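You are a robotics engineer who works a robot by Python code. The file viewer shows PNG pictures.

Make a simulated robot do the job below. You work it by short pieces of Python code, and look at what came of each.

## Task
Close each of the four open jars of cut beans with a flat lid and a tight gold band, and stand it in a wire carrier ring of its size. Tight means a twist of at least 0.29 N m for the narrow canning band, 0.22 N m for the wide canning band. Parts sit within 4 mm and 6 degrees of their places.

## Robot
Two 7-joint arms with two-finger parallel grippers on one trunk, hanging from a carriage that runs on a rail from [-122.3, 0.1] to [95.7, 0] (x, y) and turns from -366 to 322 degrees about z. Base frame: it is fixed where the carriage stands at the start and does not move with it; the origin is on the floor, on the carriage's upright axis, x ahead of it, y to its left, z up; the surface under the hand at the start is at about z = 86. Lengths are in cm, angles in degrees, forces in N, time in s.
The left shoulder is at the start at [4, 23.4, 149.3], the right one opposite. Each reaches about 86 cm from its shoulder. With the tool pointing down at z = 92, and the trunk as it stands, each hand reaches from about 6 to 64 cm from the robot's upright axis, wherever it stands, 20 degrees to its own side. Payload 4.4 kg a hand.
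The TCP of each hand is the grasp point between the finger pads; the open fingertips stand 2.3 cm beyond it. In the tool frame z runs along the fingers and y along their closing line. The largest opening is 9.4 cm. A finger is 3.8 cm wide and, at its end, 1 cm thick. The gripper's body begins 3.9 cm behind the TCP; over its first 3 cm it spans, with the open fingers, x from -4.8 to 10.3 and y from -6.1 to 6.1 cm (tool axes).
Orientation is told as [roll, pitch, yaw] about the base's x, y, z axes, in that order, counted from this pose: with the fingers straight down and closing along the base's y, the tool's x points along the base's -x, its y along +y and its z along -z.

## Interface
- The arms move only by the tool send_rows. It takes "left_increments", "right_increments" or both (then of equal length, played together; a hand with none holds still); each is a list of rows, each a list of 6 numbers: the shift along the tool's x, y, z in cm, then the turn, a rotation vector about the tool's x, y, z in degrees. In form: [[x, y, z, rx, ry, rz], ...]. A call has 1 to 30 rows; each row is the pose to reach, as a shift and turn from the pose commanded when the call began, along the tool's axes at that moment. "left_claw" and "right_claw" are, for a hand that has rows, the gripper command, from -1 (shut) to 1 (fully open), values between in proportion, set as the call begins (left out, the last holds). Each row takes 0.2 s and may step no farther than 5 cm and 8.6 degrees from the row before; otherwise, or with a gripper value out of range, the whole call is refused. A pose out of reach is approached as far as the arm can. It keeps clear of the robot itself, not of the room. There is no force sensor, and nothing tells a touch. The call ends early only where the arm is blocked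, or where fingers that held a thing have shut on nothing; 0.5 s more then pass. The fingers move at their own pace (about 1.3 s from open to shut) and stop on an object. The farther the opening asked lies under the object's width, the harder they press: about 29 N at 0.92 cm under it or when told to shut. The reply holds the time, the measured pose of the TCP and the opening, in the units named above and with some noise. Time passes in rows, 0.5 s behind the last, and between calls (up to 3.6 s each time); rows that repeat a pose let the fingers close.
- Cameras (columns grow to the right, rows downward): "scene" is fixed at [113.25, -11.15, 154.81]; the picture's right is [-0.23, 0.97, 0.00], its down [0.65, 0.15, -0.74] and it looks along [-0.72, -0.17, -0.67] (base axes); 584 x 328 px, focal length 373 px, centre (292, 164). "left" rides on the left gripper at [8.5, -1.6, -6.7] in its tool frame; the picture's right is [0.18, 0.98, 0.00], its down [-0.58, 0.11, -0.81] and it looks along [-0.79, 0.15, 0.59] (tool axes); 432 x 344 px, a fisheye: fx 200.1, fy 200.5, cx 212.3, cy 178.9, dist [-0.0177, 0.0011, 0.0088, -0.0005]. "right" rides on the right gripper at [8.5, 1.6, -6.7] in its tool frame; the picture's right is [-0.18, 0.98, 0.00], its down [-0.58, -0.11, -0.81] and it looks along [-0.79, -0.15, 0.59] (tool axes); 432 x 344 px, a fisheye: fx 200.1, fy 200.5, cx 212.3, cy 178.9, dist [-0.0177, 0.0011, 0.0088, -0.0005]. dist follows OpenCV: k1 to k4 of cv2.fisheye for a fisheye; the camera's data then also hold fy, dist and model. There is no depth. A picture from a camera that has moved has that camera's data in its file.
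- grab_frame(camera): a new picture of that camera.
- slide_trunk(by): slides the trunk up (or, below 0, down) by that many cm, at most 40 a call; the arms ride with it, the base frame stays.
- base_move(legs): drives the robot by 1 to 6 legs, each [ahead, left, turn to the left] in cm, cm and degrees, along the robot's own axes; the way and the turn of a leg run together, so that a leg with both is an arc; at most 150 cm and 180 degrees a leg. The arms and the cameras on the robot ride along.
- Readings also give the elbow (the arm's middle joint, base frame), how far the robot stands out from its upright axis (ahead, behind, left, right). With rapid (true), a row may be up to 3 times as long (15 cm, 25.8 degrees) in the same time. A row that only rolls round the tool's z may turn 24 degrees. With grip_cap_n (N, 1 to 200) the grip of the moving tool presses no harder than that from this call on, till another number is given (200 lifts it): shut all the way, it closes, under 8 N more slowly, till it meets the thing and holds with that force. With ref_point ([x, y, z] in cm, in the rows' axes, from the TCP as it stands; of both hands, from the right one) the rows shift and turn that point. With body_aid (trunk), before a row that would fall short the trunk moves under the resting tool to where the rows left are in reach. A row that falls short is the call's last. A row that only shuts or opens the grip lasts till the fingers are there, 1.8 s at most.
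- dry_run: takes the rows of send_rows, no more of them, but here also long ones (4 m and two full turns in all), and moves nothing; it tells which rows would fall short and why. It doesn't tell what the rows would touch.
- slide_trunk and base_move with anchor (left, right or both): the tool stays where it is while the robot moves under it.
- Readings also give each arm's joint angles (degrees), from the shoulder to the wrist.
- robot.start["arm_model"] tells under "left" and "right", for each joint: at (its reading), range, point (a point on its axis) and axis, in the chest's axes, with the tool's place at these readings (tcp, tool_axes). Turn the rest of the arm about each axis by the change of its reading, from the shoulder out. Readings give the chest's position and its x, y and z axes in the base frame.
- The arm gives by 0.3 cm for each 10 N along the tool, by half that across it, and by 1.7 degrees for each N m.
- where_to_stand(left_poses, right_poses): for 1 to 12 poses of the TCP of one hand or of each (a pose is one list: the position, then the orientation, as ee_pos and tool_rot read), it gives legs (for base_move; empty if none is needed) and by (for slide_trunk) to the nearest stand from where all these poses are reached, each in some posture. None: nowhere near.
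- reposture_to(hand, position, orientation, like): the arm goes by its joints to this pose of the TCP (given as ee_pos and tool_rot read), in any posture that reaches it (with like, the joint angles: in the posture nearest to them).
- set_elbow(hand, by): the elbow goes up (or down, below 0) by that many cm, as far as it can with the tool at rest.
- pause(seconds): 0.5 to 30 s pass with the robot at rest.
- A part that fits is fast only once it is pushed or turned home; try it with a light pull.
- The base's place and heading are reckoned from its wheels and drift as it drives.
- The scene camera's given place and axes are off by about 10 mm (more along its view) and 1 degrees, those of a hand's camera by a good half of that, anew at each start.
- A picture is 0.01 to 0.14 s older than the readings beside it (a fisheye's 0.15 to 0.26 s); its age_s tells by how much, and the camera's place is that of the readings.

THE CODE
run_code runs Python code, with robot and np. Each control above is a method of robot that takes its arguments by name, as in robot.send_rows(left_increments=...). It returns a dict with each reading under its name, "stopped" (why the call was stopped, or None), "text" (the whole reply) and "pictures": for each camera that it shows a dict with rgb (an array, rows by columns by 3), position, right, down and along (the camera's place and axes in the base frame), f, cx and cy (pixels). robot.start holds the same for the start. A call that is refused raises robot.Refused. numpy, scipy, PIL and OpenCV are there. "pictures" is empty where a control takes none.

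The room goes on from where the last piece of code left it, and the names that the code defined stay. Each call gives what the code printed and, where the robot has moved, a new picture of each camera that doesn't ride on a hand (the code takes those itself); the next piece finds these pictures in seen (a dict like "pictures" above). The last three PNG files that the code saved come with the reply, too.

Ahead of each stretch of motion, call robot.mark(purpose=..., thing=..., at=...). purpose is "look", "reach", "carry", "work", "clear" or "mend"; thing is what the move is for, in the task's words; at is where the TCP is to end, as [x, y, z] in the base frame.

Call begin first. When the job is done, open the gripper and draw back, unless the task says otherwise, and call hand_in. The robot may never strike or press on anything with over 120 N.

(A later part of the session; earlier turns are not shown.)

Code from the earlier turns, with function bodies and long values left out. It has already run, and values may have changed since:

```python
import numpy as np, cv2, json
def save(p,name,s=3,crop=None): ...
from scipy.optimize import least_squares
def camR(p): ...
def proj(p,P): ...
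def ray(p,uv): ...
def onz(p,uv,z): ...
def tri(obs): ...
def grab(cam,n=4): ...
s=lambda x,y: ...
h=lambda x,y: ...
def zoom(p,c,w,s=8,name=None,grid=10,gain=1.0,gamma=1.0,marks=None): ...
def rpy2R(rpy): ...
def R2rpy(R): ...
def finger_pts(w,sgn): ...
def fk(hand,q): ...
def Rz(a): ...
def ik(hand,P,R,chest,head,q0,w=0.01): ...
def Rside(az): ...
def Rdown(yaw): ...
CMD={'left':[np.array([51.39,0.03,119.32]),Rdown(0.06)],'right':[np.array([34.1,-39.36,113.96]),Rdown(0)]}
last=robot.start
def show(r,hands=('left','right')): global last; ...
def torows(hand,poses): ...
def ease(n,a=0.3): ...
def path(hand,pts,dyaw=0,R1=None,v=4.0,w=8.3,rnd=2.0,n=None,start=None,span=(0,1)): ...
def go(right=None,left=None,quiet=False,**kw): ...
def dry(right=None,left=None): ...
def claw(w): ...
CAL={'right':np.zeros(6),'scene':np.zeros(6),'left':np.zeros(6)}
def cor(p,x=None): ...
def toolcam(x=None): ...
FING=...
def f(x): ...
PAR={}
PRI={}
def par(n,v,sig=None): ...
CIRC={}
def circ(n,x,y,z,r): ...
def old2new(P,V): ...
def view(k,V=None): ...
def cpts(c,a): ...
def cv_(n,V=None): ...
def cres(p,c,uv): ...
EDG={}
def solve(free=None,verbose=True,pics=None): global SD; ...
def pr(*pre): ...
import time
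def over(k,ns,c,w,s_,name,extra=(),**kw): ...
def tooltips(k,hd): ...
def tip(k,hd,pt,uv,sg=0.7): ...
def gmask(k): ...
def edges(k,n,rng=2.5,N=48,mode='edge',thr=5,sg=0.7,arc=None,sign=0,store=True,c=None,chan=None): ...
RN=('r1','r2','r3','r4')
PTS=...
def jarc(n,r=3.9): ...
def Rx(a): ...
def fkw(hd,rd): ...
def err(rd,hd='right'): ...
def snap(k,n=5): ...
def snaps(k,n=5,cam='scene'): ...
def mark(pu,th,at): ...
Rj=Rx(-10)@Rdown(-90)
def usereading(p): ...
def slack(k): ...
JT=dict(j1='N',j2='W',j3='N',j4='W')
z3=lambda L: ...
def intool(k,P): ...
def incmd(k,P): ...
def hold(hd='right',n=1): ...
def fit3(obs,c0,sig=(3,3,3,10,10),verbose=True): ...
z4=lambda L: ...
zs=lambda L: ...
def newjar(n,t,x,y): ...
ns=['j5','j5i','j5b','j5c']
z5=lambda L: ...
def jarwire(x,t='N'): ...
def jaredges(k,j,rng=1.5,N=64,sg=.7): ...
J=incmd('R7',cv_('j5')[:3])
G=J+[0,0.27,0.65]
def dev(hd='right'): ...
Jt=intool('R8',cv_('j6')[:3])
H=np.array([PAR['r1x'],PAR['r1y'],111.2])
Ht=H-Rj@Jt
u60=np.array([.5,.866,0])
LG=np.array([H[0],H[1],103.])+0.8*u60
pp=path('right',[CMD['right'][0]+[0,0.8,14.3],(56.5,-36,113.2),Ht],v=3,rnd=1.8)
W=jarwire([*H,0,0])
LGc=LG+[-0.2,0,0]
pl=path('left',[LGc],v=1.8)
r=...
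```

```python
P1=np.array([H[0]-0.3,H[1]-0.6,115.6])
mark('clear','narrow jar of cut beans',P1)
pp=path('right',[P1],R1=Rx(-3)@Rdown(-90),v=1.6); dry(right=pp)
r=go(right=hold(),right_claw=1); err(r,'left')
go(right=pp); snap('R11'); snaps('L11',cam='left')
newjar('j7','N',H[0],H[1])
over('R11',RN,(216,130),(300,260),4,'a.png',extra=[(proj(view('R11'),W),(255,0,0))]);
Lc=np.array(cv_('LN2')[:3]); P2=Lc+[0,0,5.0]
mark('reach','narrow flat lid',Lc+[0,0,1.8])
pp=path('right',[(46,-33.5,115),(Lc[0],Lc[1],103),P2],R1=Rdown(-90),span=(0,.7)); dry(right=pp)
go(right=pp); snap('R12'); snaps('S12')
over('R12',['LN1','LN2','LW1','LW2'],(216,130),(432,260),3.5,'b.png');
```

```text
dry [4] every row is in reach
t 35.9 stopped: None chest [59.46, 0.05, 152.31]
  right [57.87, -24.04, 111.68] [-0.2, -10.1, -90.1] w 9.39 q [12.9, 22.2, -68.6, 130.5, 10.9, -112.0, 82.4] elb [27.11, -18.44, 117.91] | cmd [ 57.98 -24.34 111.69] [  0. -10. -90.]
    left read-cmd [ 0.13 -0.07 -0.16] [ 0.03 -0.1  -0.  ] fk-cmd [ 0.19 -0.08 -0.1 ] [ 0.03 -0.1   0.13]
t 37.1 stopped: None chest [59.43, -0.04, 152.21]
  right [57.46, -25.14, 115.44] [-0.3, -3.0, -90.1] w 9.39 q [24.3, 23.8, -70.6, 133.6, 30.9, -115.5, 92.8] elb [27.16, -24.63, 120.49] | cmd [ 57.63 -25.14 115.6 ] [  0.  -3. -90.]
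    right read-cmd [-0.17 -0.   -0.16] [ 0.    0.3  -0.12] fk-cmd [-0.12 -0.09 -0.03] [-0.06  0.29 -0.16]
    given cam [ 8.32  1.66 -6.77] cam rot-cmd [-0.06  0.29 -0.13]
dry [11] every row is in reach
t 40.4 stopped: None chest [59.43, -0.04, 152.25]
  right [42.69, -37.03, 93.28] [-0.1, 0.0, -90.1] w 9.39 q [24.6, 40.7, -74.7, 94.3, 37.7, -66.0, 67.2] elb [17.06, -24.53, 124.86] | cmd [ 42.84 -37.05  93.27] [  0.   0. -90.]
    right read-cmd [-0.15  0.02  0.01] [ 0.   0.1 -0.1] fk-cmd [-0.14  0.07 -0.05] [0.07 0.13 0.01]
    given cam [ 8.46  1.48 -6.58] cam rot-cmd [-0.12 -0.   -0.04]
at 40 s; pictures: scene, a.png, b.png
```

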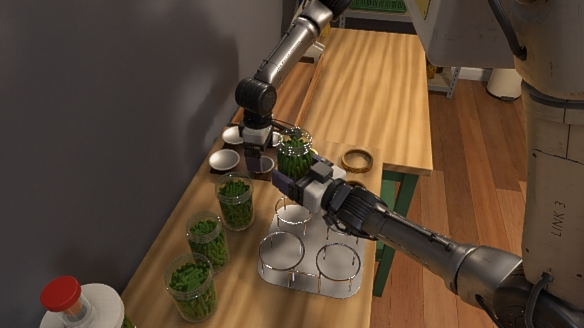

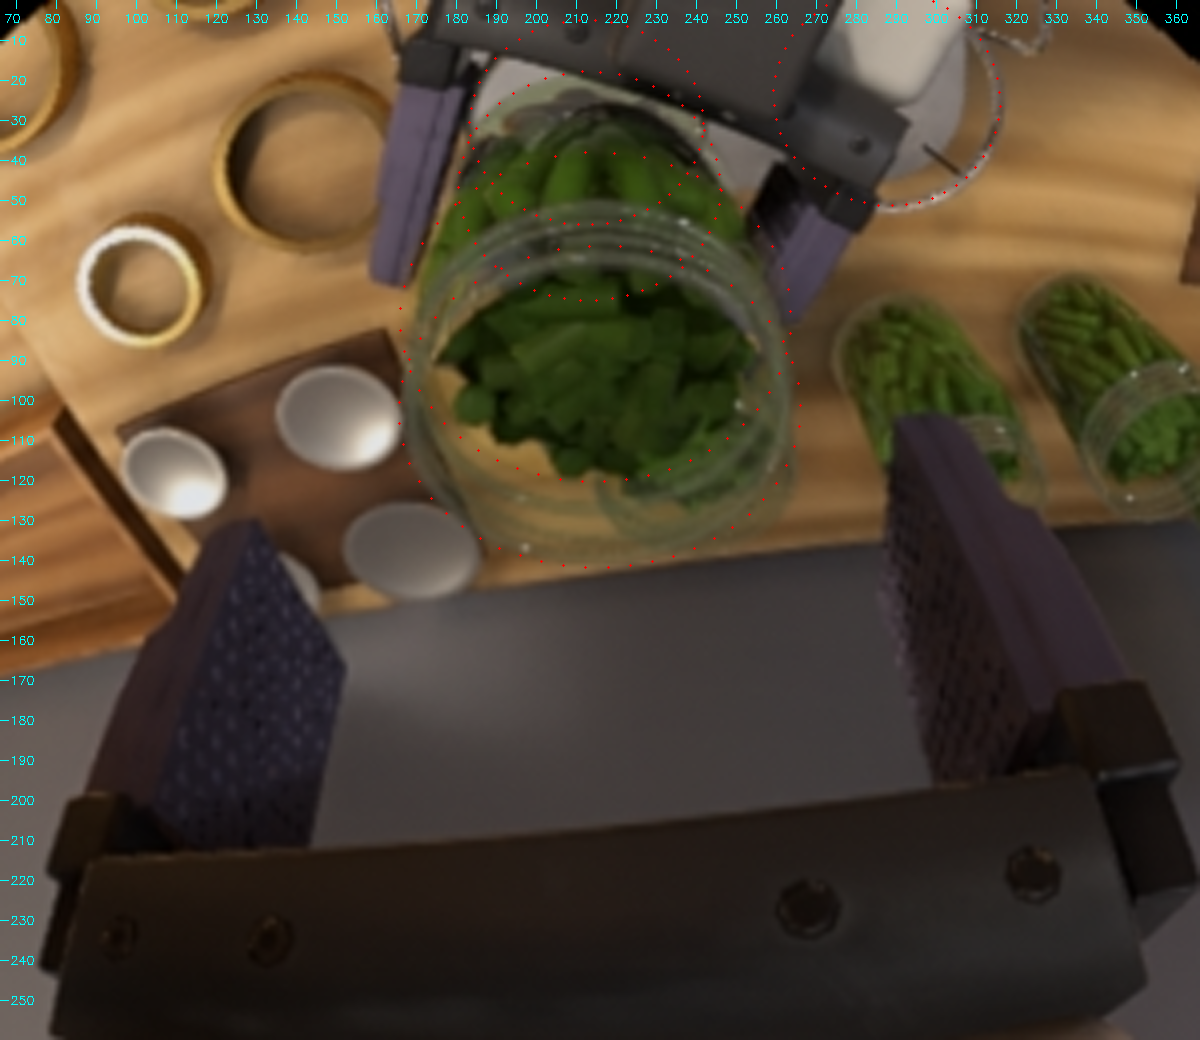

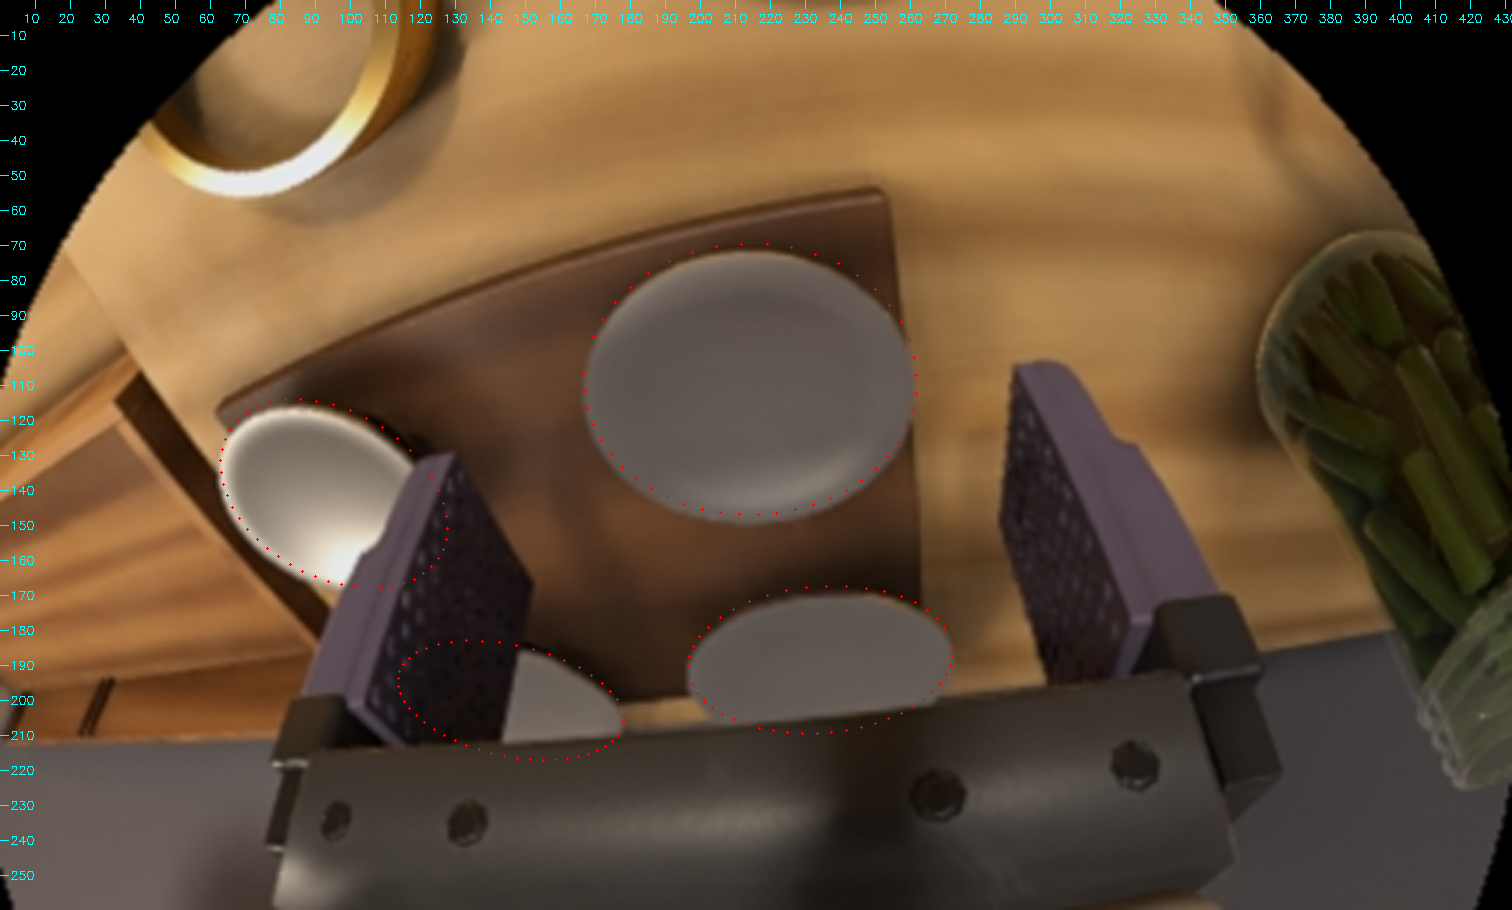

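```python
def local(k,*pre,v=False): solve(lambda q:q.startswith((k+'d',)+pre),pics=[k],verbose=v)
def bandedges(k,n,rng=1.5,N=40,sg=.7):
    edges(k,n+'b',rng,N=N,sign=1,arc=(0,65),chan=(0,.3,.7),thr=3,sg=sg); edges(k,n,rng,N=N,arc=(105,180),thr=3,sg=sg); edges(k,n+'i',rng,N=N,thr=5,sg=sg)
for rng in(3.5,1.5):
    for n in('LN1','LN2','LW2'): edges('R12',n,rng,N=48,sign=-1,sg=.5,chan=(0,.2,.8))
    edges('R12','BW2',rng,N=48,arc=(105,180),sign=-1)
    local('R12')
    for n in('LN1','LN2','LW2'): edges('R11',n,min(rng,2.5),N=24,sign=-1,sg=.5,chan=(0,.2,.8))
    for n in('BN1','BW2'): bandedges('R11',n,1.2,N=24); bandedges('R9',n,1.2,N=24)
    edges('R9','LN1',min(rng,2.5),N=24,sign=-1,sg=.5,chan=(0,.2,.8)); edges('R9','r3',2,N=32,mode='ridge',arc=(0,180),sg=.8)
    local('R11'); local('R9')
jaredges('R11','j7',2); 
for key in [k for k in EDG if k[1].startswith('j7') or k[1].endswith('c')]: EDG.pop(key)
t0=time.time(); solve(); print(time.time()-t0); pr('right','scene','L','tz','jN','jW'); 
for k in('R2','R3','R7','R8','R9','R11','R12'): pr(k+'d')
for (k,n),(uv,sg) in EDG.items():
    if k in('R3','R7','R8','R9','R11','R12'): e=cres(view(k),cv_(n),uv); print(k,n,len(e),round(e.mean(),2),round(e.std(),2),end=' | ')
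tc=toolcam(np.array([PAR[f'right{i}'] for i in range(6)])); print('\nfinger res',(proj(tc,[f[0] for f in FING])-[f[1] for f in FING]).ravel(),tc['position'])
print(intool('R12',cv_('LN2')[:3]),incmd('R12',cv_('LN2')[:3]))
over('R12',['LN2'],(214,110),(120,100),10,'a.png',gain=1.5);
```

```text
rms 0.62 2303
51.18491220474243
right0=-0.07(0.04)  right1=0.40(0.04)  right2=0.31(0.06)  right3=0.24(0.10)  right4=0.32(0.14)  right5=0.54(0.11)  scene0=-0.34(0.23)  scene1=-1.43(0.20)  scene2=0.20(0.18)  scene3=-0.55(0.14)  scene4=-0.55(0.15)  scene5=0.17(0.13)  LW1x=32.30(0.09)  LW1y=-47.90(0.09)  LN1x=31.88(0.09)  LN1y=-37.52(0.09)  LW2x=43.25(0.07)  LW2y=-47.47(0.08)  LN2x=42.88(0.07)  LN2y=-37.12(0.07)  LWz=88.29(0.09)  LNz=88.30(0.09)  LWr=4.13(0.01)  LNr=3.35(0.01)  jWz=97.04(0.18)  jNz=98.18(0.09)  jWr=4.10(2.00)  jNr=3.25(0.03)  tz=85.47(0.10)  jNi=2.91(0.03)  jWi=3.75(1.00)  jNbz=96.30(0.12)  jWbz=95.20(1.00)  jNbr=3.38(0.04)  jWbr=4.25(1.00)  jNci=3.10(1.00)  jWci=3.90(1.00)
R2d0=0.06(0.08)  R2d1=0.04(0.07)  R2d2=0.09(0.07)  R2d3=-0.01(0.09)  R2d4=-0.00(0.08)  R2d5=0.19(0.10)
R3d0=-0.15(0.07)  R3d1=0.02(0.06)  R3d2=0.06(0.06)  R3d3=0.08(0.12)  R3d4=-0.13(0.10)  R3d5=-0.04(0.09)
R7d0=-0.01(0.07)  R7d1=0.06(0.06)  R7d2=0.03(0.06)  R7d3=-0.03(0.10)  R7d4=-0.16(0.11)  R7d5=-0.00(0.09)
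R8d0=-0.07(0.07)  R8d1=0.03(0.06)  R8d2=-0.07(0.06)  R8d3=-0.01(0.09)  R8d4=-0.02(0.08)  R8d5=-0.01(0.09)
R9d0=-0.06(0.08)  R9d1=0.09(0.08)  R9d2=-0.02(0.07)  R9d3=0.03(0.09)  R9d4=0.07(0.11)  R9d5=0.01(0.08)
R11d0=0.11(0.10)  R11d1=0.08(0.08)  R11d2=0.04(0.08)  R11d3=-0.03(0.09)  R11d4=-0.12(0.14)  R11d5=-0.00(0.08)
R12d0=0.08(0.07)  R12d1=-0.04(0.06)  R12d2=-0.13(0.08)  R12d3=0.25(0.21)  R12d4=0.00(0.09)  R12d5=-0.00(0.08)
R3 LW1 32 -0.14 0.18 | R3 LW2 32 -0.01 0.52 | R3 LN2 10 -0.06 0.14 | R3 j1 35 -0.03 0.19 | R3 j1i 23 -0.2 0.53 | R3 j1b 17 0.07 0.27 | R7 j5 36 0.05 0.26 | R7 j5i 22 0.03 0.16 | R7 j5b 17 -0.01 0.23 | R7 LW2 32 0.02 0.6 | R7 LW1 32 -0.1 0.18 | R8 j6 21 -0.06 0.15 | R8 j6i 13 -0.01 0.43 | R8 j6b 17 -0.05 0.22 | R8 LW2 32 0.28 0.94 | R8 LW1 30 -0.09 0.23 | R12 LN1 28 -0.01 0.15 | R12 LN2 46 0.04 0.29 | R12 LW2 26 -0.06 0.32 | R11 LN1 21 -0.16 0.35 | R11 LN2 24 0.09 0.23 | R11 LW2 23 0.22 0.32 | R11 BN1i 20 0.16 0.24 | R9 BN1b 8 -0.12 0.14 | R9 BN1i 24 0.21 0.2 | R11 BW2i 19 0.03 0.25 | R9 BW2b 8 -0.24 0.24 | R9 BW2i 20 0.06 0.21 | R9 LN1 24 -0.08 0.29 | R9 r3 17 0.01 0.63 | R11 BN1b 8 -0.08 0.16 | R11 BW2b 6 -0.35 0.22 | R11 BW2 8 -0.23 0.31 | R9 BW2 8 -0.17 0.18 | 
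finger res [ 0.57 -0.08  1.21  1.37 -0.12 -0.48 -0.63  0.37] [ 8.03  1.42 -6.82]
[-0.1   0.15  4.76] [ 42.99 -37.15  88.51]
at 40 s; pictures: a.png
```

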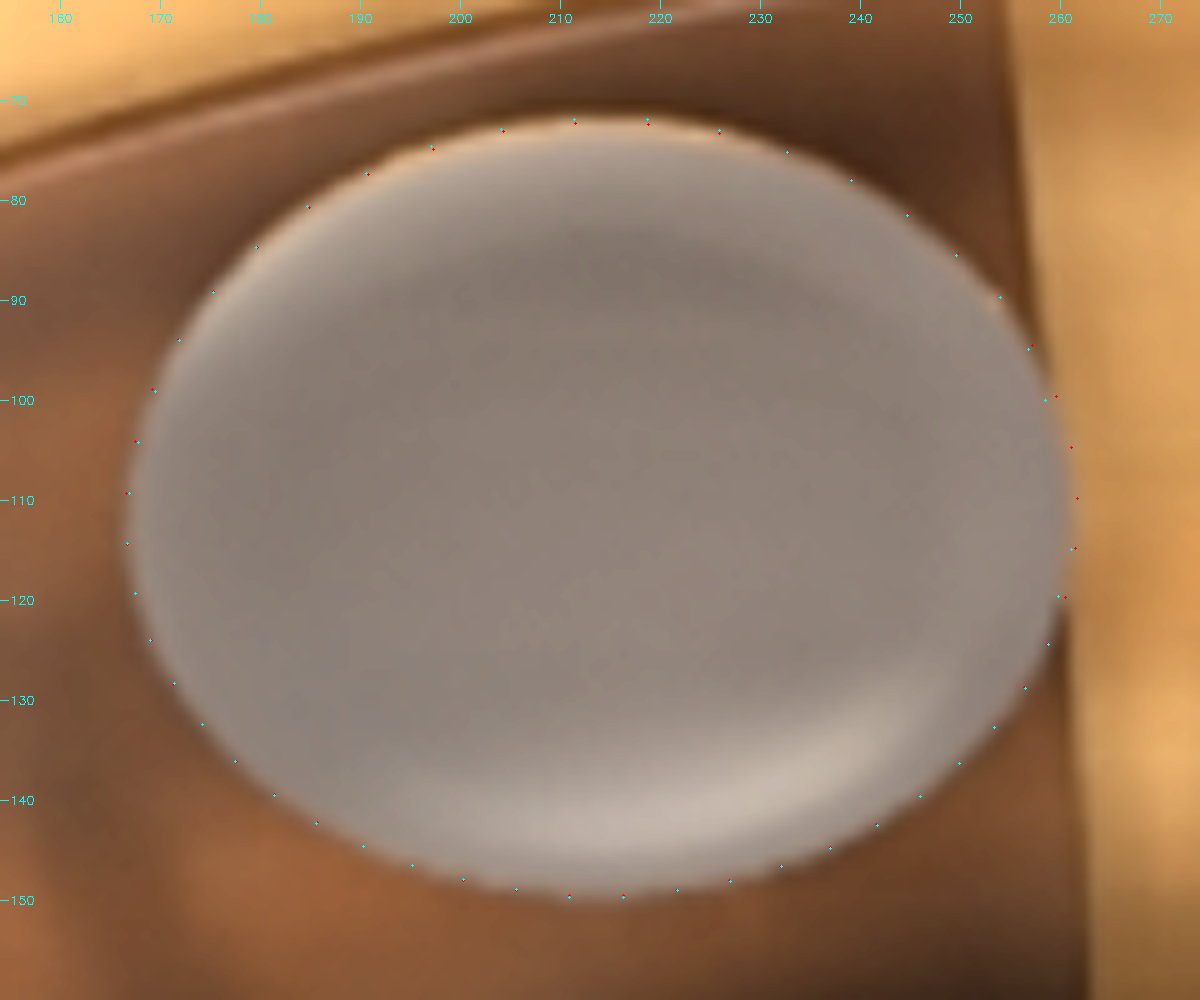

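```python
def TC(): return toolcam(np.array([PAR[f'right{i}'] for i in range(6)]))
def toolpose(k):
    v=view(k); tc=TC(); R=camR(v)@camR(tc).T; return v['position']-R@tc['position'],R
def inhand(k,r,z0=1.8,tilt=True,rngs=(5,2.5,1.2),sign=0,c0=(0,0),thr=4):
    """fit a thin disc held in the right hand; result in the tool frame"""
    t,R=toolpose(k); c=t+R@[c0[0],c0[1],z0]; x=np.r_[c,0,0]
    for rng in rngs:
        uv=edges(k,None,rng,N=72,c=[*x[:3],r],store=False,sign=sign,thr=thr)
        x=fit3([(view(k),0,r,uv,.4)],x[:3],sig=(3,3,3,.01,.01),verbose=False)
    if tilt: fit3([(view(k),0,r,uv,.4)],x[:3])
    e=cres(view(k),[*x[:3],r],uv); print('in tool',intool(k,x[:3]),len(uv),'median err',np.median(np.abs(e)).round(2)); return x[:3],uv
G=incmd('R12',cv_('LN2')[:3])+[0,0,1.8]
mark('reach','narrow flat lid',G)
r=go(right=path('right',[G],v=1.0)); err(r)
if dev()<0.35: go(right=hold(),right_claw=-1,grip_cap_n=12)
snap('R13'); c,uv=inhand('R13',PAR['LNr'],sign=-1)
over('R13',[[*c,PAR['LNr']]],(214,140),(200,140),7,'a.png',gain=1.5,extra=[(uv,(0,255,255))]); print(last['left_gripper_width'])
```

```text
t 41.7 stopped: None chest [59.43, -0.04, 152.25]
  right [42.85, -37.02, 90.18] [-0.1, 0.0, -90.1] w 9.39 q [23.6, 37.8, -74.9, 87.7, 37.0, -62.3, 65.3] elb [18.36, -23.76, 123.74] | cmd [ 42.99 -37.15  90.31] [  0.   0. -90.]
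    right read-cmd [-0.14  0.13 -0.13] [ 0.   0.1 -0.1] fk-cmd [-0.16  0.03 -0.14] [ 0.03  0.12 -0.05]
t 44.1 stopped: None chest [59.43, -0.04, 152.25]
  right [42.97, -36.98, 90.17] [-0.1, 0.1, -90.1] w 6.53 q [23.6, 37.8, -74.8, 87.8, 37.0, -62.4, 65.3] elb [18.36, -23.76, 123.74] | cmd [ 42.99 -37.15  90.31] [  0.   0. -90.]
    right read-cmd [-0.02  0.17 -0.14] [ 0.1  0.1 -0.1] fk-cmd [-0.12 -0.   -0.07] [ 0.01  0.09 -0.07]
    given cam [ 8.33  1.42 -6.61] cam rot-cmd [ 0.05  0.06 -0.05]
fit [ 42.81 -37.04  88.36  -1.92  -0.04] sd [0.01 0.02 0.03 0.36 0.26] rms 0.35 52
in tool [ 0.18 -0.05  1.62] 47 median err 0.2
7.64
at 44 s; pictures: scene, a.png
```

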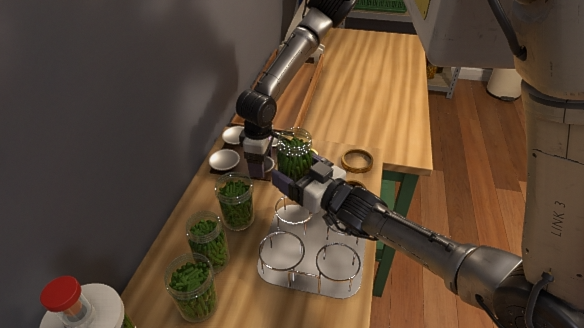

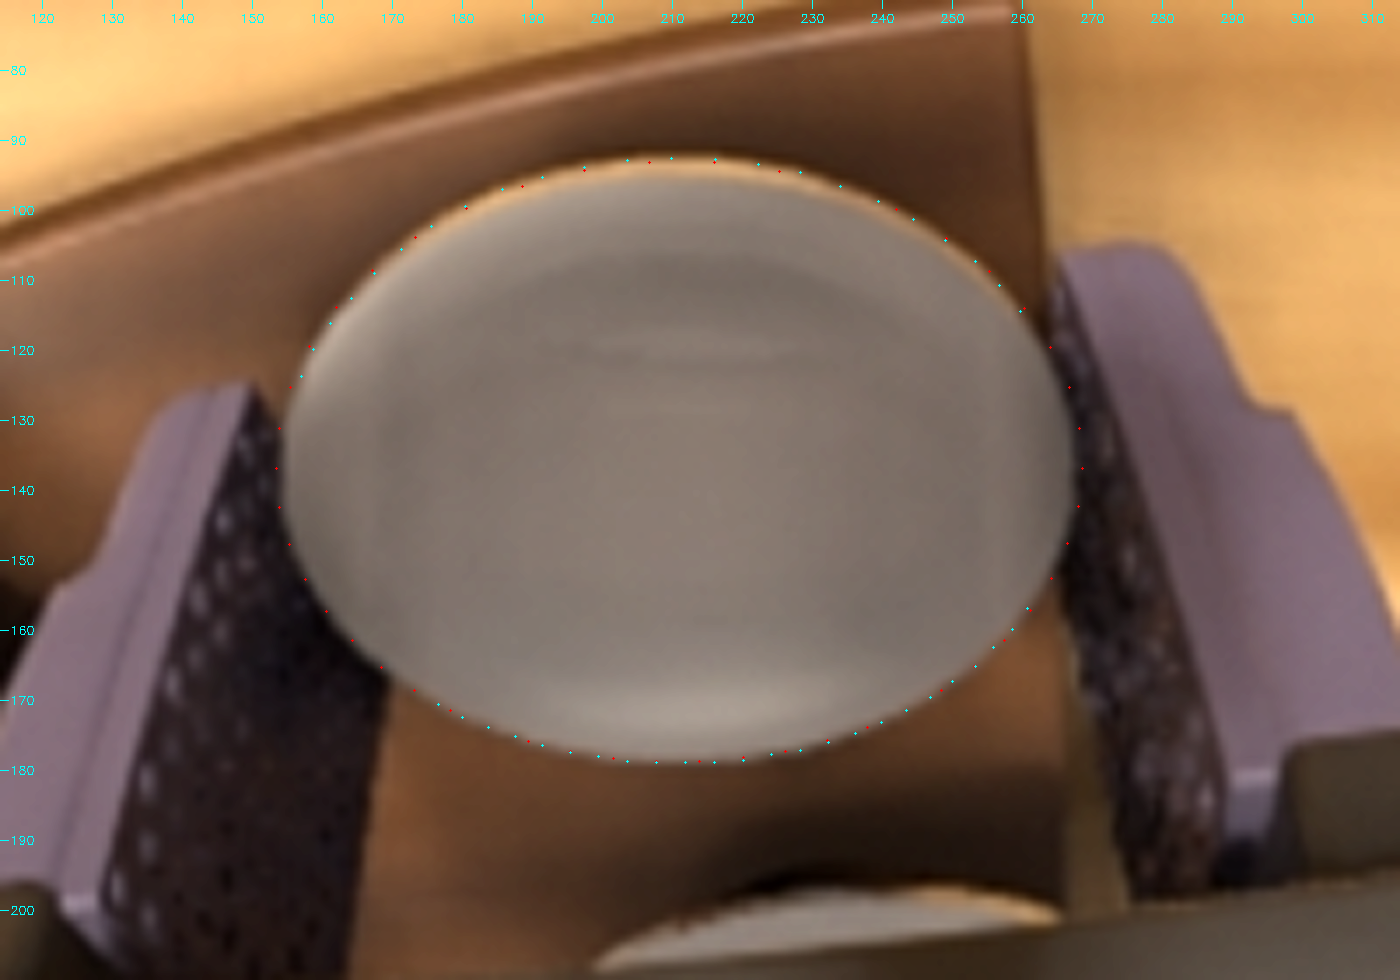

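```python
def camR(p):
    M=np.array([p['right'],p['down'],p['along']],float).T
    if p.get('ortho'): return M
    u,s_,vt=np.linalg.svd(M); return u@vt
def cor(p,x=None):
    x=CAL[p['cam']] if x is None else x
    if '_R' not in p: p['_R']=camR(p)
    R=p['_R']; q=dict(p); q['position']=np.array(p['position'])+R@x[:3]; M=R@cv2.Rodrigues(np.radians(x[3:]).astype(float))[0]
    q['right'],q['down'],q['along']=M.T; q['ortho']=True; return q
def cres1(p,c,uv):
    Q=onz(p,uv,c[2]); a=np.arctan2(Q[:,1]-c[1],Q[:,0]-c[0])
    U=proj(p,np.vstack([cpts(c,a),cpts(c,a+1e-3)])); u=U[:len(a)]; t=U[len(a):]-u; t/=np.linalg.norm(t,axis=1)[:,None]
    d=uv-u; return np.abs(d[:,0]*t[:,1]-d[:,1]*t[:,0])*np.sign(np.hypot(Q[:,0]-c[0],Q[:,1]-c[1])-c[3])
def cres(p,c,uv):
    if len(c)==4: return cres1(p,c,uv)
    return np.minimum(cres1(p,[c[0],c[1],c[2]+c[4]/2,c[3]],uv),cres1(p,[c[0],c[1],c[2]-c[4]/2,c[3]],uv))
class Rec(dict):
    def __getitem__(s_,k): s_.used.add(k); return dict.__getitem__(s_,k)
EXTRA=[]
def solve(free=None,verbose=True,pics=None):
    E={k:v for k,v in EDG.items() if pics is None or k[0] in pics}; PT=[t for t in PTS if pics is None or t[0] in pics]
    B=[]
    for k in {k for k,_ in E}|{t[0] for t in PT}:
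        def blk(V,k=k):
            v=view(k,V); return np.concatenate([cres(v,cv_(n,V),uv)/sg for (kk,n),(uv,sg) in E.items() if kk==k]+[(proj(v,fn(V))[0]-uv)/sg for kk,fn,uv,sg in PT if kk==k])
        B.append(blk)
    B.append(lambda V:(proj(toolcam(np.array([V[f'right{i}'] for i in range(6)])),[f[0] for f in FING])-[f[1] for f in FING]).ravel()/0.6)
    if pics is None: B+=EXTRA
    dep=[]
    for b in B: V=Rec(PAR); V.used=set(); b(V); dep.append(V.used)
    keys=[k for k in PAR if (free is None or free(k)) and any(k in d for d in dep)]
    V=dict(PAR); pw=np.array([1/PRI[k][1] if k in PRI else 1e-2 for k in keys]); p0=np.array([PRI[k][0] if k in PRI else PAR[k] for k in keys])
    for it in range(8):
        x=np.array([V[k] for k in keys]); Hh=np.diag(pw**2); g=pw**2*(x-p0); al=[]
        for b,d in zip(B,dep):
            r=b(V); al.append(r); w=1/np.sqrt(1+r**2)/(1+(r/3)**2); idx=[i for i,k in enumerate(keys) if k in d]; J=np.zeros((len(r),len(idx)))
            for j,i in enumerate(idx): k=keys[i]; V[k]+=1e-4; J[:,j]=(b(V)-r)/1e-4; V[k]-=1e-4
            if idx: Hh[np.ix_(idx,idx)]+=J.T@(J*w[:,None]); g[idx]+=J.T@(r*w)
        dx=-np.linalg.solve(Hh,g); V.update(zip(keys,map(float,x+dx)))
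        if np.abs(dx).max()<3e-3: break
    PAR.update(V); global SD; SD=dict(zip(keys,np.sqrt(np.diag(np.linalg.inv(Hh)))))
    if verbose: al=np.concatenate(al); print('rms',np.sqrt(np.mean(al**2)).round(2),len(al),'it',it)
par('Lt',0.15,0.2)
for n in('LW1','LW2','LN1','LN2'): CIRC[n]=CIRC[n][:4]+('Lt',)
par('LN2hx',42.8,1); CIRC['LN2h']=('LN2hx',)+CIRC['LN2'][1:]
EDG['R13','LN2h']=(uv,.4)
for n in('LN1','LW2'): edges('R13',n,3,N=48,sign=-1,sg=.5)
for n in('LN1','LN2','LW2'): edges('R12',n,1.5,N=48,sign=-1,sg=.5,thr=8)
FING+=[((1.9,-6.53/2,2.3),(150.0,124.3)),((1.9,6.53/2,2.3),(264.2,106.0))]
EXTRA=[lambda V:np.array([((np.array(cv_('LN2h',V)[:3])-view('R13',V)['position'])@camR(view('R13',V))@camR(toolcam(np.array([V[f'right{i}'] for i in range(6)]))).T+toolcam(np.array([V[f'right{i}'] for i in range(6)]))['position'])[1]/0.02])]
t0=time.time(); solve(); print(time.time()-t0); pr('right','L','tz','jN','BN','BW'); pr('R12d','R13d')
print(intool('R13',cv_('LN2h')[:3]),intool('R12',cv_('LN2')[:3]),intool('R8',cv_('j6')[:3]))
print('finger res',(proj(TC(),[f[0] for f in FING])-[f[1] for f in FING]).ravel(),TC()['position'])
over('R13',['LN2h','LN1','LW2'],(180,140),(300,160),5,'a.png',gain=1.5);
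```

```text
rms 0.67 2220 it 5
18.79261875152588
right0=0.01(0.03)  right1=0.38(0.03)  right2=0.31(0.04)  right3=0.19(0.09)  right4=0.18(0.11)  right5=0.34(0.09)  LW1x=32.32(0.07)  LW1y=-47.86(0.07)  LN1x=31.89(0.06)  LN1y=-37.53(0.06)  LW2x=43.28(0.05)  LW2y=-47.43(0.06)  LN2x=42.89(0.05)  LN2y=-37.09(0.05)  BN1x=35.52(0.06)  BN1y=-26.58(0.06)  BW1x=33.63(0.08)  BW1y=-12.46(0.07)  BW2x=45.98(0.06)  BW2y=-24.05(0.05)  BN2x=45.68(0.08)  BN2y=-12.46(0.06)  LWz=88.44(0.07)  LNz=88.41(0.07)  LWr=4.10(0.01)  LNr=3.33(0.01)  BWz=87.31(0.07)  BNz=87.29(0.07)  BWr=4.29(0.01)  BNr=3.45(0.01)  BWi=3.71(0.01)  BNi=2.86(0.01)  jNz=98.19(0.08)  jNr=3.24(0.03)  tz=85.56(0.08)  jNi=2.91(0.03)  jNbz=96.31(0.10)  jNbr=3.38(0.04)  jNci=3.10  Lt=0.12(0.02)  LN2hx=42.85(0.05)
R12d0=0.05(0.05)  R12d1=0.00(0.05)  R12d2=-0.06(0.05)  R12d3=0.04(0.09)  R12d4=-0.02(0.08)  R12d5=0.01(0.07)  R13d0=-0.01(0.06)  R13d1=-0.15(0.05)  R13d2=-0.04(0.05)  R13d3=0.06(0.09)  R13d4=0.02(0.08)  R13d5=-0.12(0.08)
[ 0.14 -0.    1.7 ] [-0.06  0.19  4.75] [-0.11 -0.03  0.5 ]
finger res [-0.   -0.02  0.67  1.36 -0.72 -0.1  -1.15  0.8   0.39 -0.11  0.22 -0.21] [ 8.04  1.5  -6.8 ]
at 44 s; pictures: a.png
```

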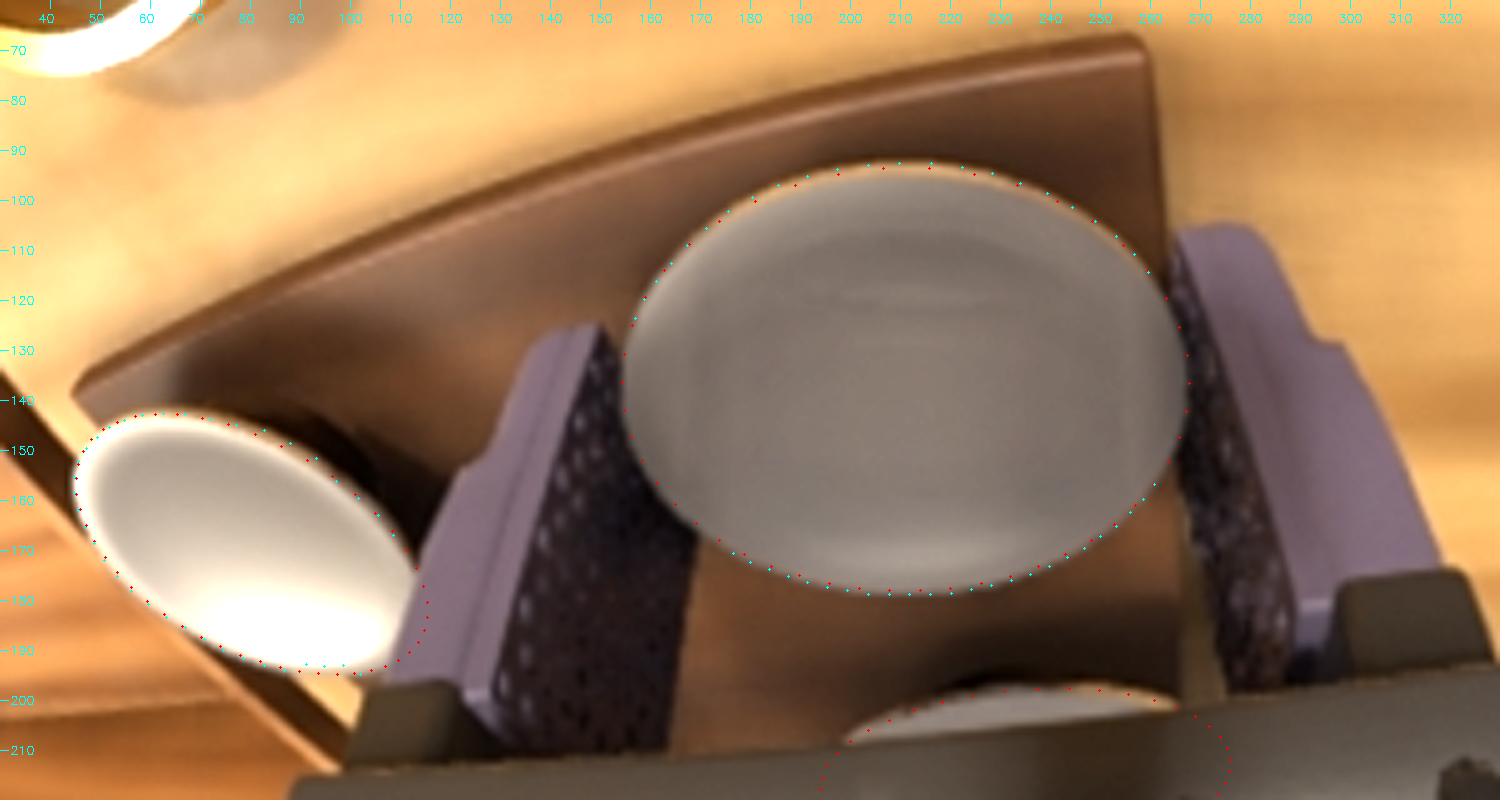

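```python
def jaredges(k,j,rng=1.5,N=64,sg=.7,parts=('','i','b'),thr=1.5):
    for sfx,arc,sign,chan in(('',(80,180),-1,(-1,2,-1)),('i',(0,60),1,(0,0,1)),('b',(0,50),-1,(0,0,1))):
        if sfx in parts: edges(k,j+sfx,rng,N=N,arc=arc,sign=sign,thr=thr,chan=chan,sg=sg)
par('j7z',111.1,1); par('j7bz',111.1-1.88,1)
for sfx in('','i'): c=list(CIRC['j7'+sfx]); c[2]='j7z'; CIRC['j7'+sfx]=tuple(c)
c=list(CIRC['j7b']); c[2]='j7bz'; CIRC['j7b']=tuple(c)
def jarobs(k,j):
    t=JT[j]; return [(view(k),dz,PAR[r],*EDG[k,j+s_]) for s_,dz,r in(('',0,f'j{t}r'),('i',0,f'j{t}i'),('b',PAR[f'j{t}bz']-PAR[f'j{t}z'],f'j{t}br')) if (k,j+s_) in EDG]
PAR['j7x']=57.85;PAR['j7y']=-24.4
for rng in(2.5,1.2):
    jaredges('R11','j7',rng); x=fit3(jarobs('R11','j7'),cv_('j7')[:3],sig=(3,3,3,.3,.3)); PAR.update(j7x=x[0],j7y=x[1],j7z=x[2],j7bz=x[2]+PAR['jNbz']-PAR['jNz'])
fit3(jarobs('R11','j7'),cv_('j7')[:3])
print(incmd('R11',x[:3]))
over('R11',['j7','j7i','j7b'],(216,96),(120,110),8,'a.png',gain=1.3);
Lt_=np.array([.14,0,1.7]); J7=incmd('R11',x[:3])
Pv=J7+[0,0,2.0]-Rdown(-90)@Lt_
P0=CMD['right'][0]
pp=path('right',[P0+[0,0,10],(46.5,-34,115.2),(53,-28.5,115.4),Pv],v=3.5,rnd=1.8); dry(right=pp)
mark('carry','narrow flat lid',Pv-[0,0,2])
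go(right=pp); snap('R14'); snaps('S14')
c,uv=inhand('R14',PAR['LNr']+.02,z0=1.62,c0=(.18,0),rngs=(2,1.2))
over('R14',[[*c,PAR['LNr']],'j7','j7i','j7b'],(214,120),(200,160),7,'b.png',gain=1.3,extra=[(uv,(0,255,255))]);
```

```text
fit [ 57.97 -24.51 110.98  -0.76   0.21] sd [0.02 0.03 0.06 0.61 0.39] rms 1.81 55
fit [ 58.03 -24.55 110.94  -0.58   0.16] sd [0.02 0.03 0.05 0.54 0.34] rms 0.76 44
fit [ 58.04 -24.59 110.87  -1.59   0.99] sd [0.02 0.03 0.05 0.66 0.94] rms 0.58 44
[ 58.01 -24.51 111.01]
dry [14] every row is in reach
t 47.3 stopped: None chest [59.43, -0.03, 152.23]
  right [58.01, -24.61, 114.72] [-0.1, 0.1, -90.1] w 6.53 q [38.8, 26.3, -85.4, 131.7, 42.4, -104.3, 105.9] elb [26.61, -31.19, 124.94] | cmd [ 58.01 -24.65 114.71] [  0.   0. -90.]
    right read-cmd [-0.    0.04  0.01] [ 0.1  0.1 -0.1] fk-cmd [ 0.01 -0.04 -0.03] [ 0.1   0.13 -0.03]
    given cam [ 8.19  1.57 -6.69] cam rot-cmd [-0.1   0.04 -0.13]
fit [ 57.98 -24.61 113.01  -1.17  -0.23] sd [0.01 0.04 0.05 0.5  0.29] rms 0.61 42
in tool [ 0.23 -0.01  1.58] 37 median err 0.23
at 47 s; pictures: scene, a.png, b.png
```

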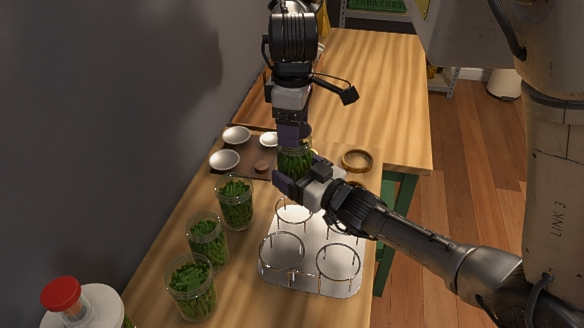

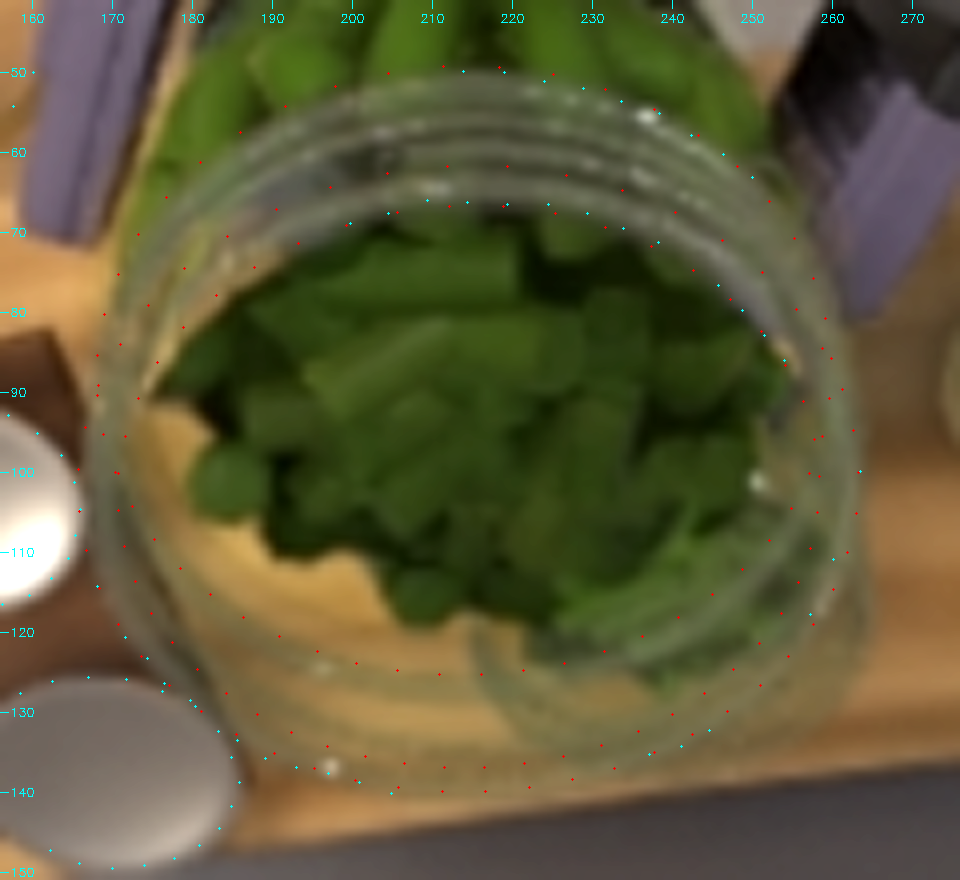

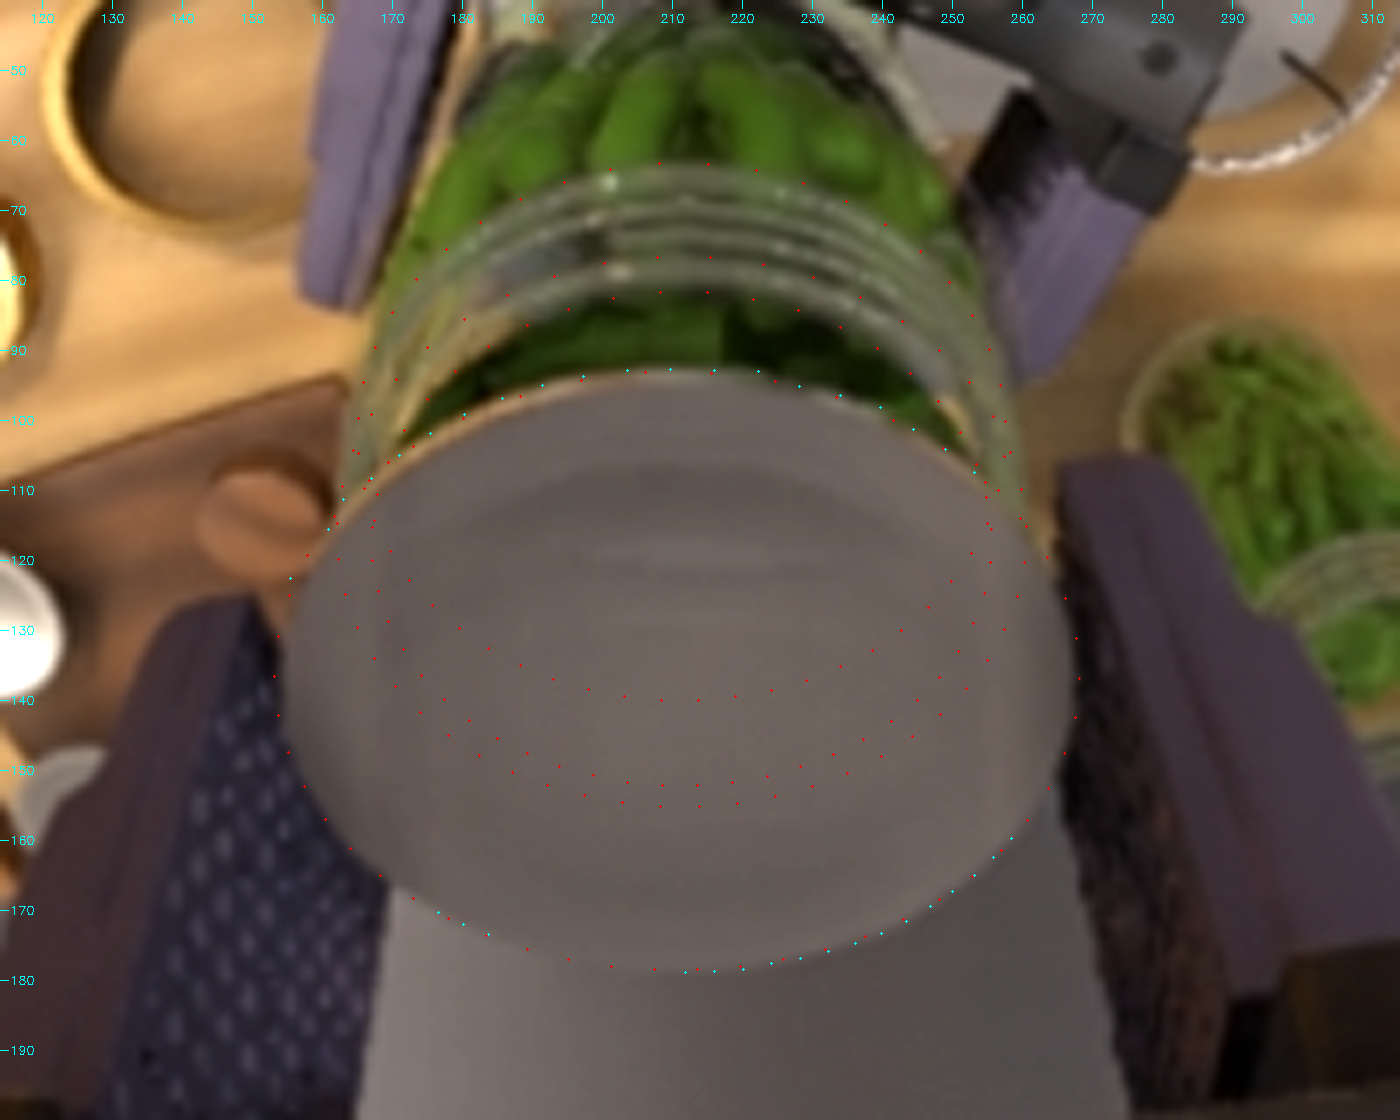

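```python
def jarfit(k,t,c0,parts=('','i','b'),rngs=(2,1.2),sig=(3,3,3,.3,.3),arcs=None,thr=1.5):
    """centre of a jar's rim from one picture"""
    x=np.r_[c0,0,0][:5]; arcs={**{'':(80,180),'i':(0,60),'b':(0,55)},**(arcs or {})}
    for rng in rngs:
        obs=[]
        for s_,dz,r,sign,chan in(('',0,f'j{t}r',-1,(-1,2,-1)),('i',0,f'j{t}i',1,(0,0,1)),('b',PAR[f'j{t}bz']-PAR[f'j{t}z'],f'j{t}br',-1,(0,0,1))):
            if s_ in parts:
                uv=edges(k,None,rng,N=80,arc=arcs[s_],sign=sign,thr=thr,chan=chan,store=False,c=[x[0],x[1],x[2]+dz,PAR[r]])
                if len(uv)>3: obs.append((view(k),dz,PAR[r],uv,.5))
        x=fit3(obs,c0,sig=sig,verbose=rng==rngs[-1])
    return x[:3],np.vstack([o[3] for o in obs])
def jc(x,t): return [[*x[:3],PAR[f'j{t}r']],[*x[:3],PAR[f'j{t}i']],[x[0],x[1],x[2]+PAR[f'j{t}bz']-PAR[f'j{t}z'],PAR[f'j{t}br']]]
def lidfit(k,t,c0,rngs=(3,1.2),sig=(3,3,3),sign=0,thr=4,arc=None):
    x=np.array(c0,float); v=view(k)
    for rng in rngs:
        uv=edges(k,None,rng,N=72,c=[*x,PAR[f'L{t}r']+.03],store=False,sign=sign,thr=thr,arc=arc)
        o=least_squares(lambda x:np.r_[cres(v,[*x,PAR[f'L{t}r'],PAR['Lt']],uv)/.3,(x-c0)/np.array(sig)],x,loss='cauchy'); x=o.x
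    print('lid',x,len(uv),'median px',(np.median(np.abs(o.fun))*.3).round(2)); return x,uv
xj,uvj=jarfit('R14','N',cv_('j7')[:3],parts=('i','b'),sig=(3,3,.08,.3,.3),arcs={'i':(0,50)})
xl,uvl=lidfit('R14','N',c); print('jar',intool('R14',xj),'lid',intool('R14',xl))
d=incmd('R14',xj)-incmd('R14',xl); print('jar-lid',d)
over('R14',jc(xj,'N'),(214,100),(130,100),9,'a.png',gain=1.3,extra=[(uvj,(0,255,255))]);
if np.hypot(*d[:2])<.25:
    G=CMD['right'][0]+d+[0,0,.35]
    mark('carry','narrow flat lid',G)
    r=go(right=path('right',[G],v=.5),grip_cap_n=5); err(r,'left'); snap('R15')
    xj,uvj=jarfit('R15','N',xj,parts=('b',),sig=(3,3,.08,.3,.3)); xl,uvl=lidfit('R15','N',xl+d+[0,0,.35]); print('jar',intool('R15',xj),'lid',intool('R15',xl))
    over('R15',jc(xj,'N'),(214,120),(200,160),7,'b.png',gain=1.3,extra=[(uvj,(0,255,255)),(uvl,(0,255,255))]);
```

```text
fit [ 58.05 -24.57 110.86  -0.97   0.21] sd [0.02 0.04 0.12 0.57 0.37] rms 1.01 50
lid [ 57.98 -24.57 113.05] 39 median px 0.13
jar [0.18 0.05 3.85] lid [ 0.18 -0.02  1.66]
jar-lid [ 0.07 -0.   -2.19]
t 48.7 stopped: None chest [59.43, -0.03, 152.23]
  right [57.97, -24.71, 112.85] [0.0, 0.1, -90.1] w 6.55 q [37.7, 26.9, -86.4, 129.7, 40.4, -101.9, 104.4] elb [26.07, -30.76, 124.89] | cmd [ 58.08 -24.65 112.87] [  0.   0. -90.]
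    left read-cmd [ 0.11 -0.07 -0.21] [ 0.16 -0.25 -0.  ] fk-cmd [ 0.12 -0.17 -0.17] [ 0.12 -0.25 -0.01]
    right read-cmd [-0.11 -0.06 -0.02] [ 0.1 -0.  -0.1] fk-cmd [-0.15 -0.08  0.09] [0.11 0.08 0.06]
    given cam [ 8.35  1.45 -6.74] cam rot-cmd [ 0.    0.13 -0.02]
fit [ 57.93 -24.59 110.94   0.07  -0.02] sd [0.02 0.04 0.11 0.31 0.3 ] rms 0.73 29
lid [ 58.03 -24.46 111.36] 24 median px 0.21
jar [0.18 0.02 1.96] lid [0.32 0.12 1.53]
at 49 s; pictures: scene, a.png, b.png
```

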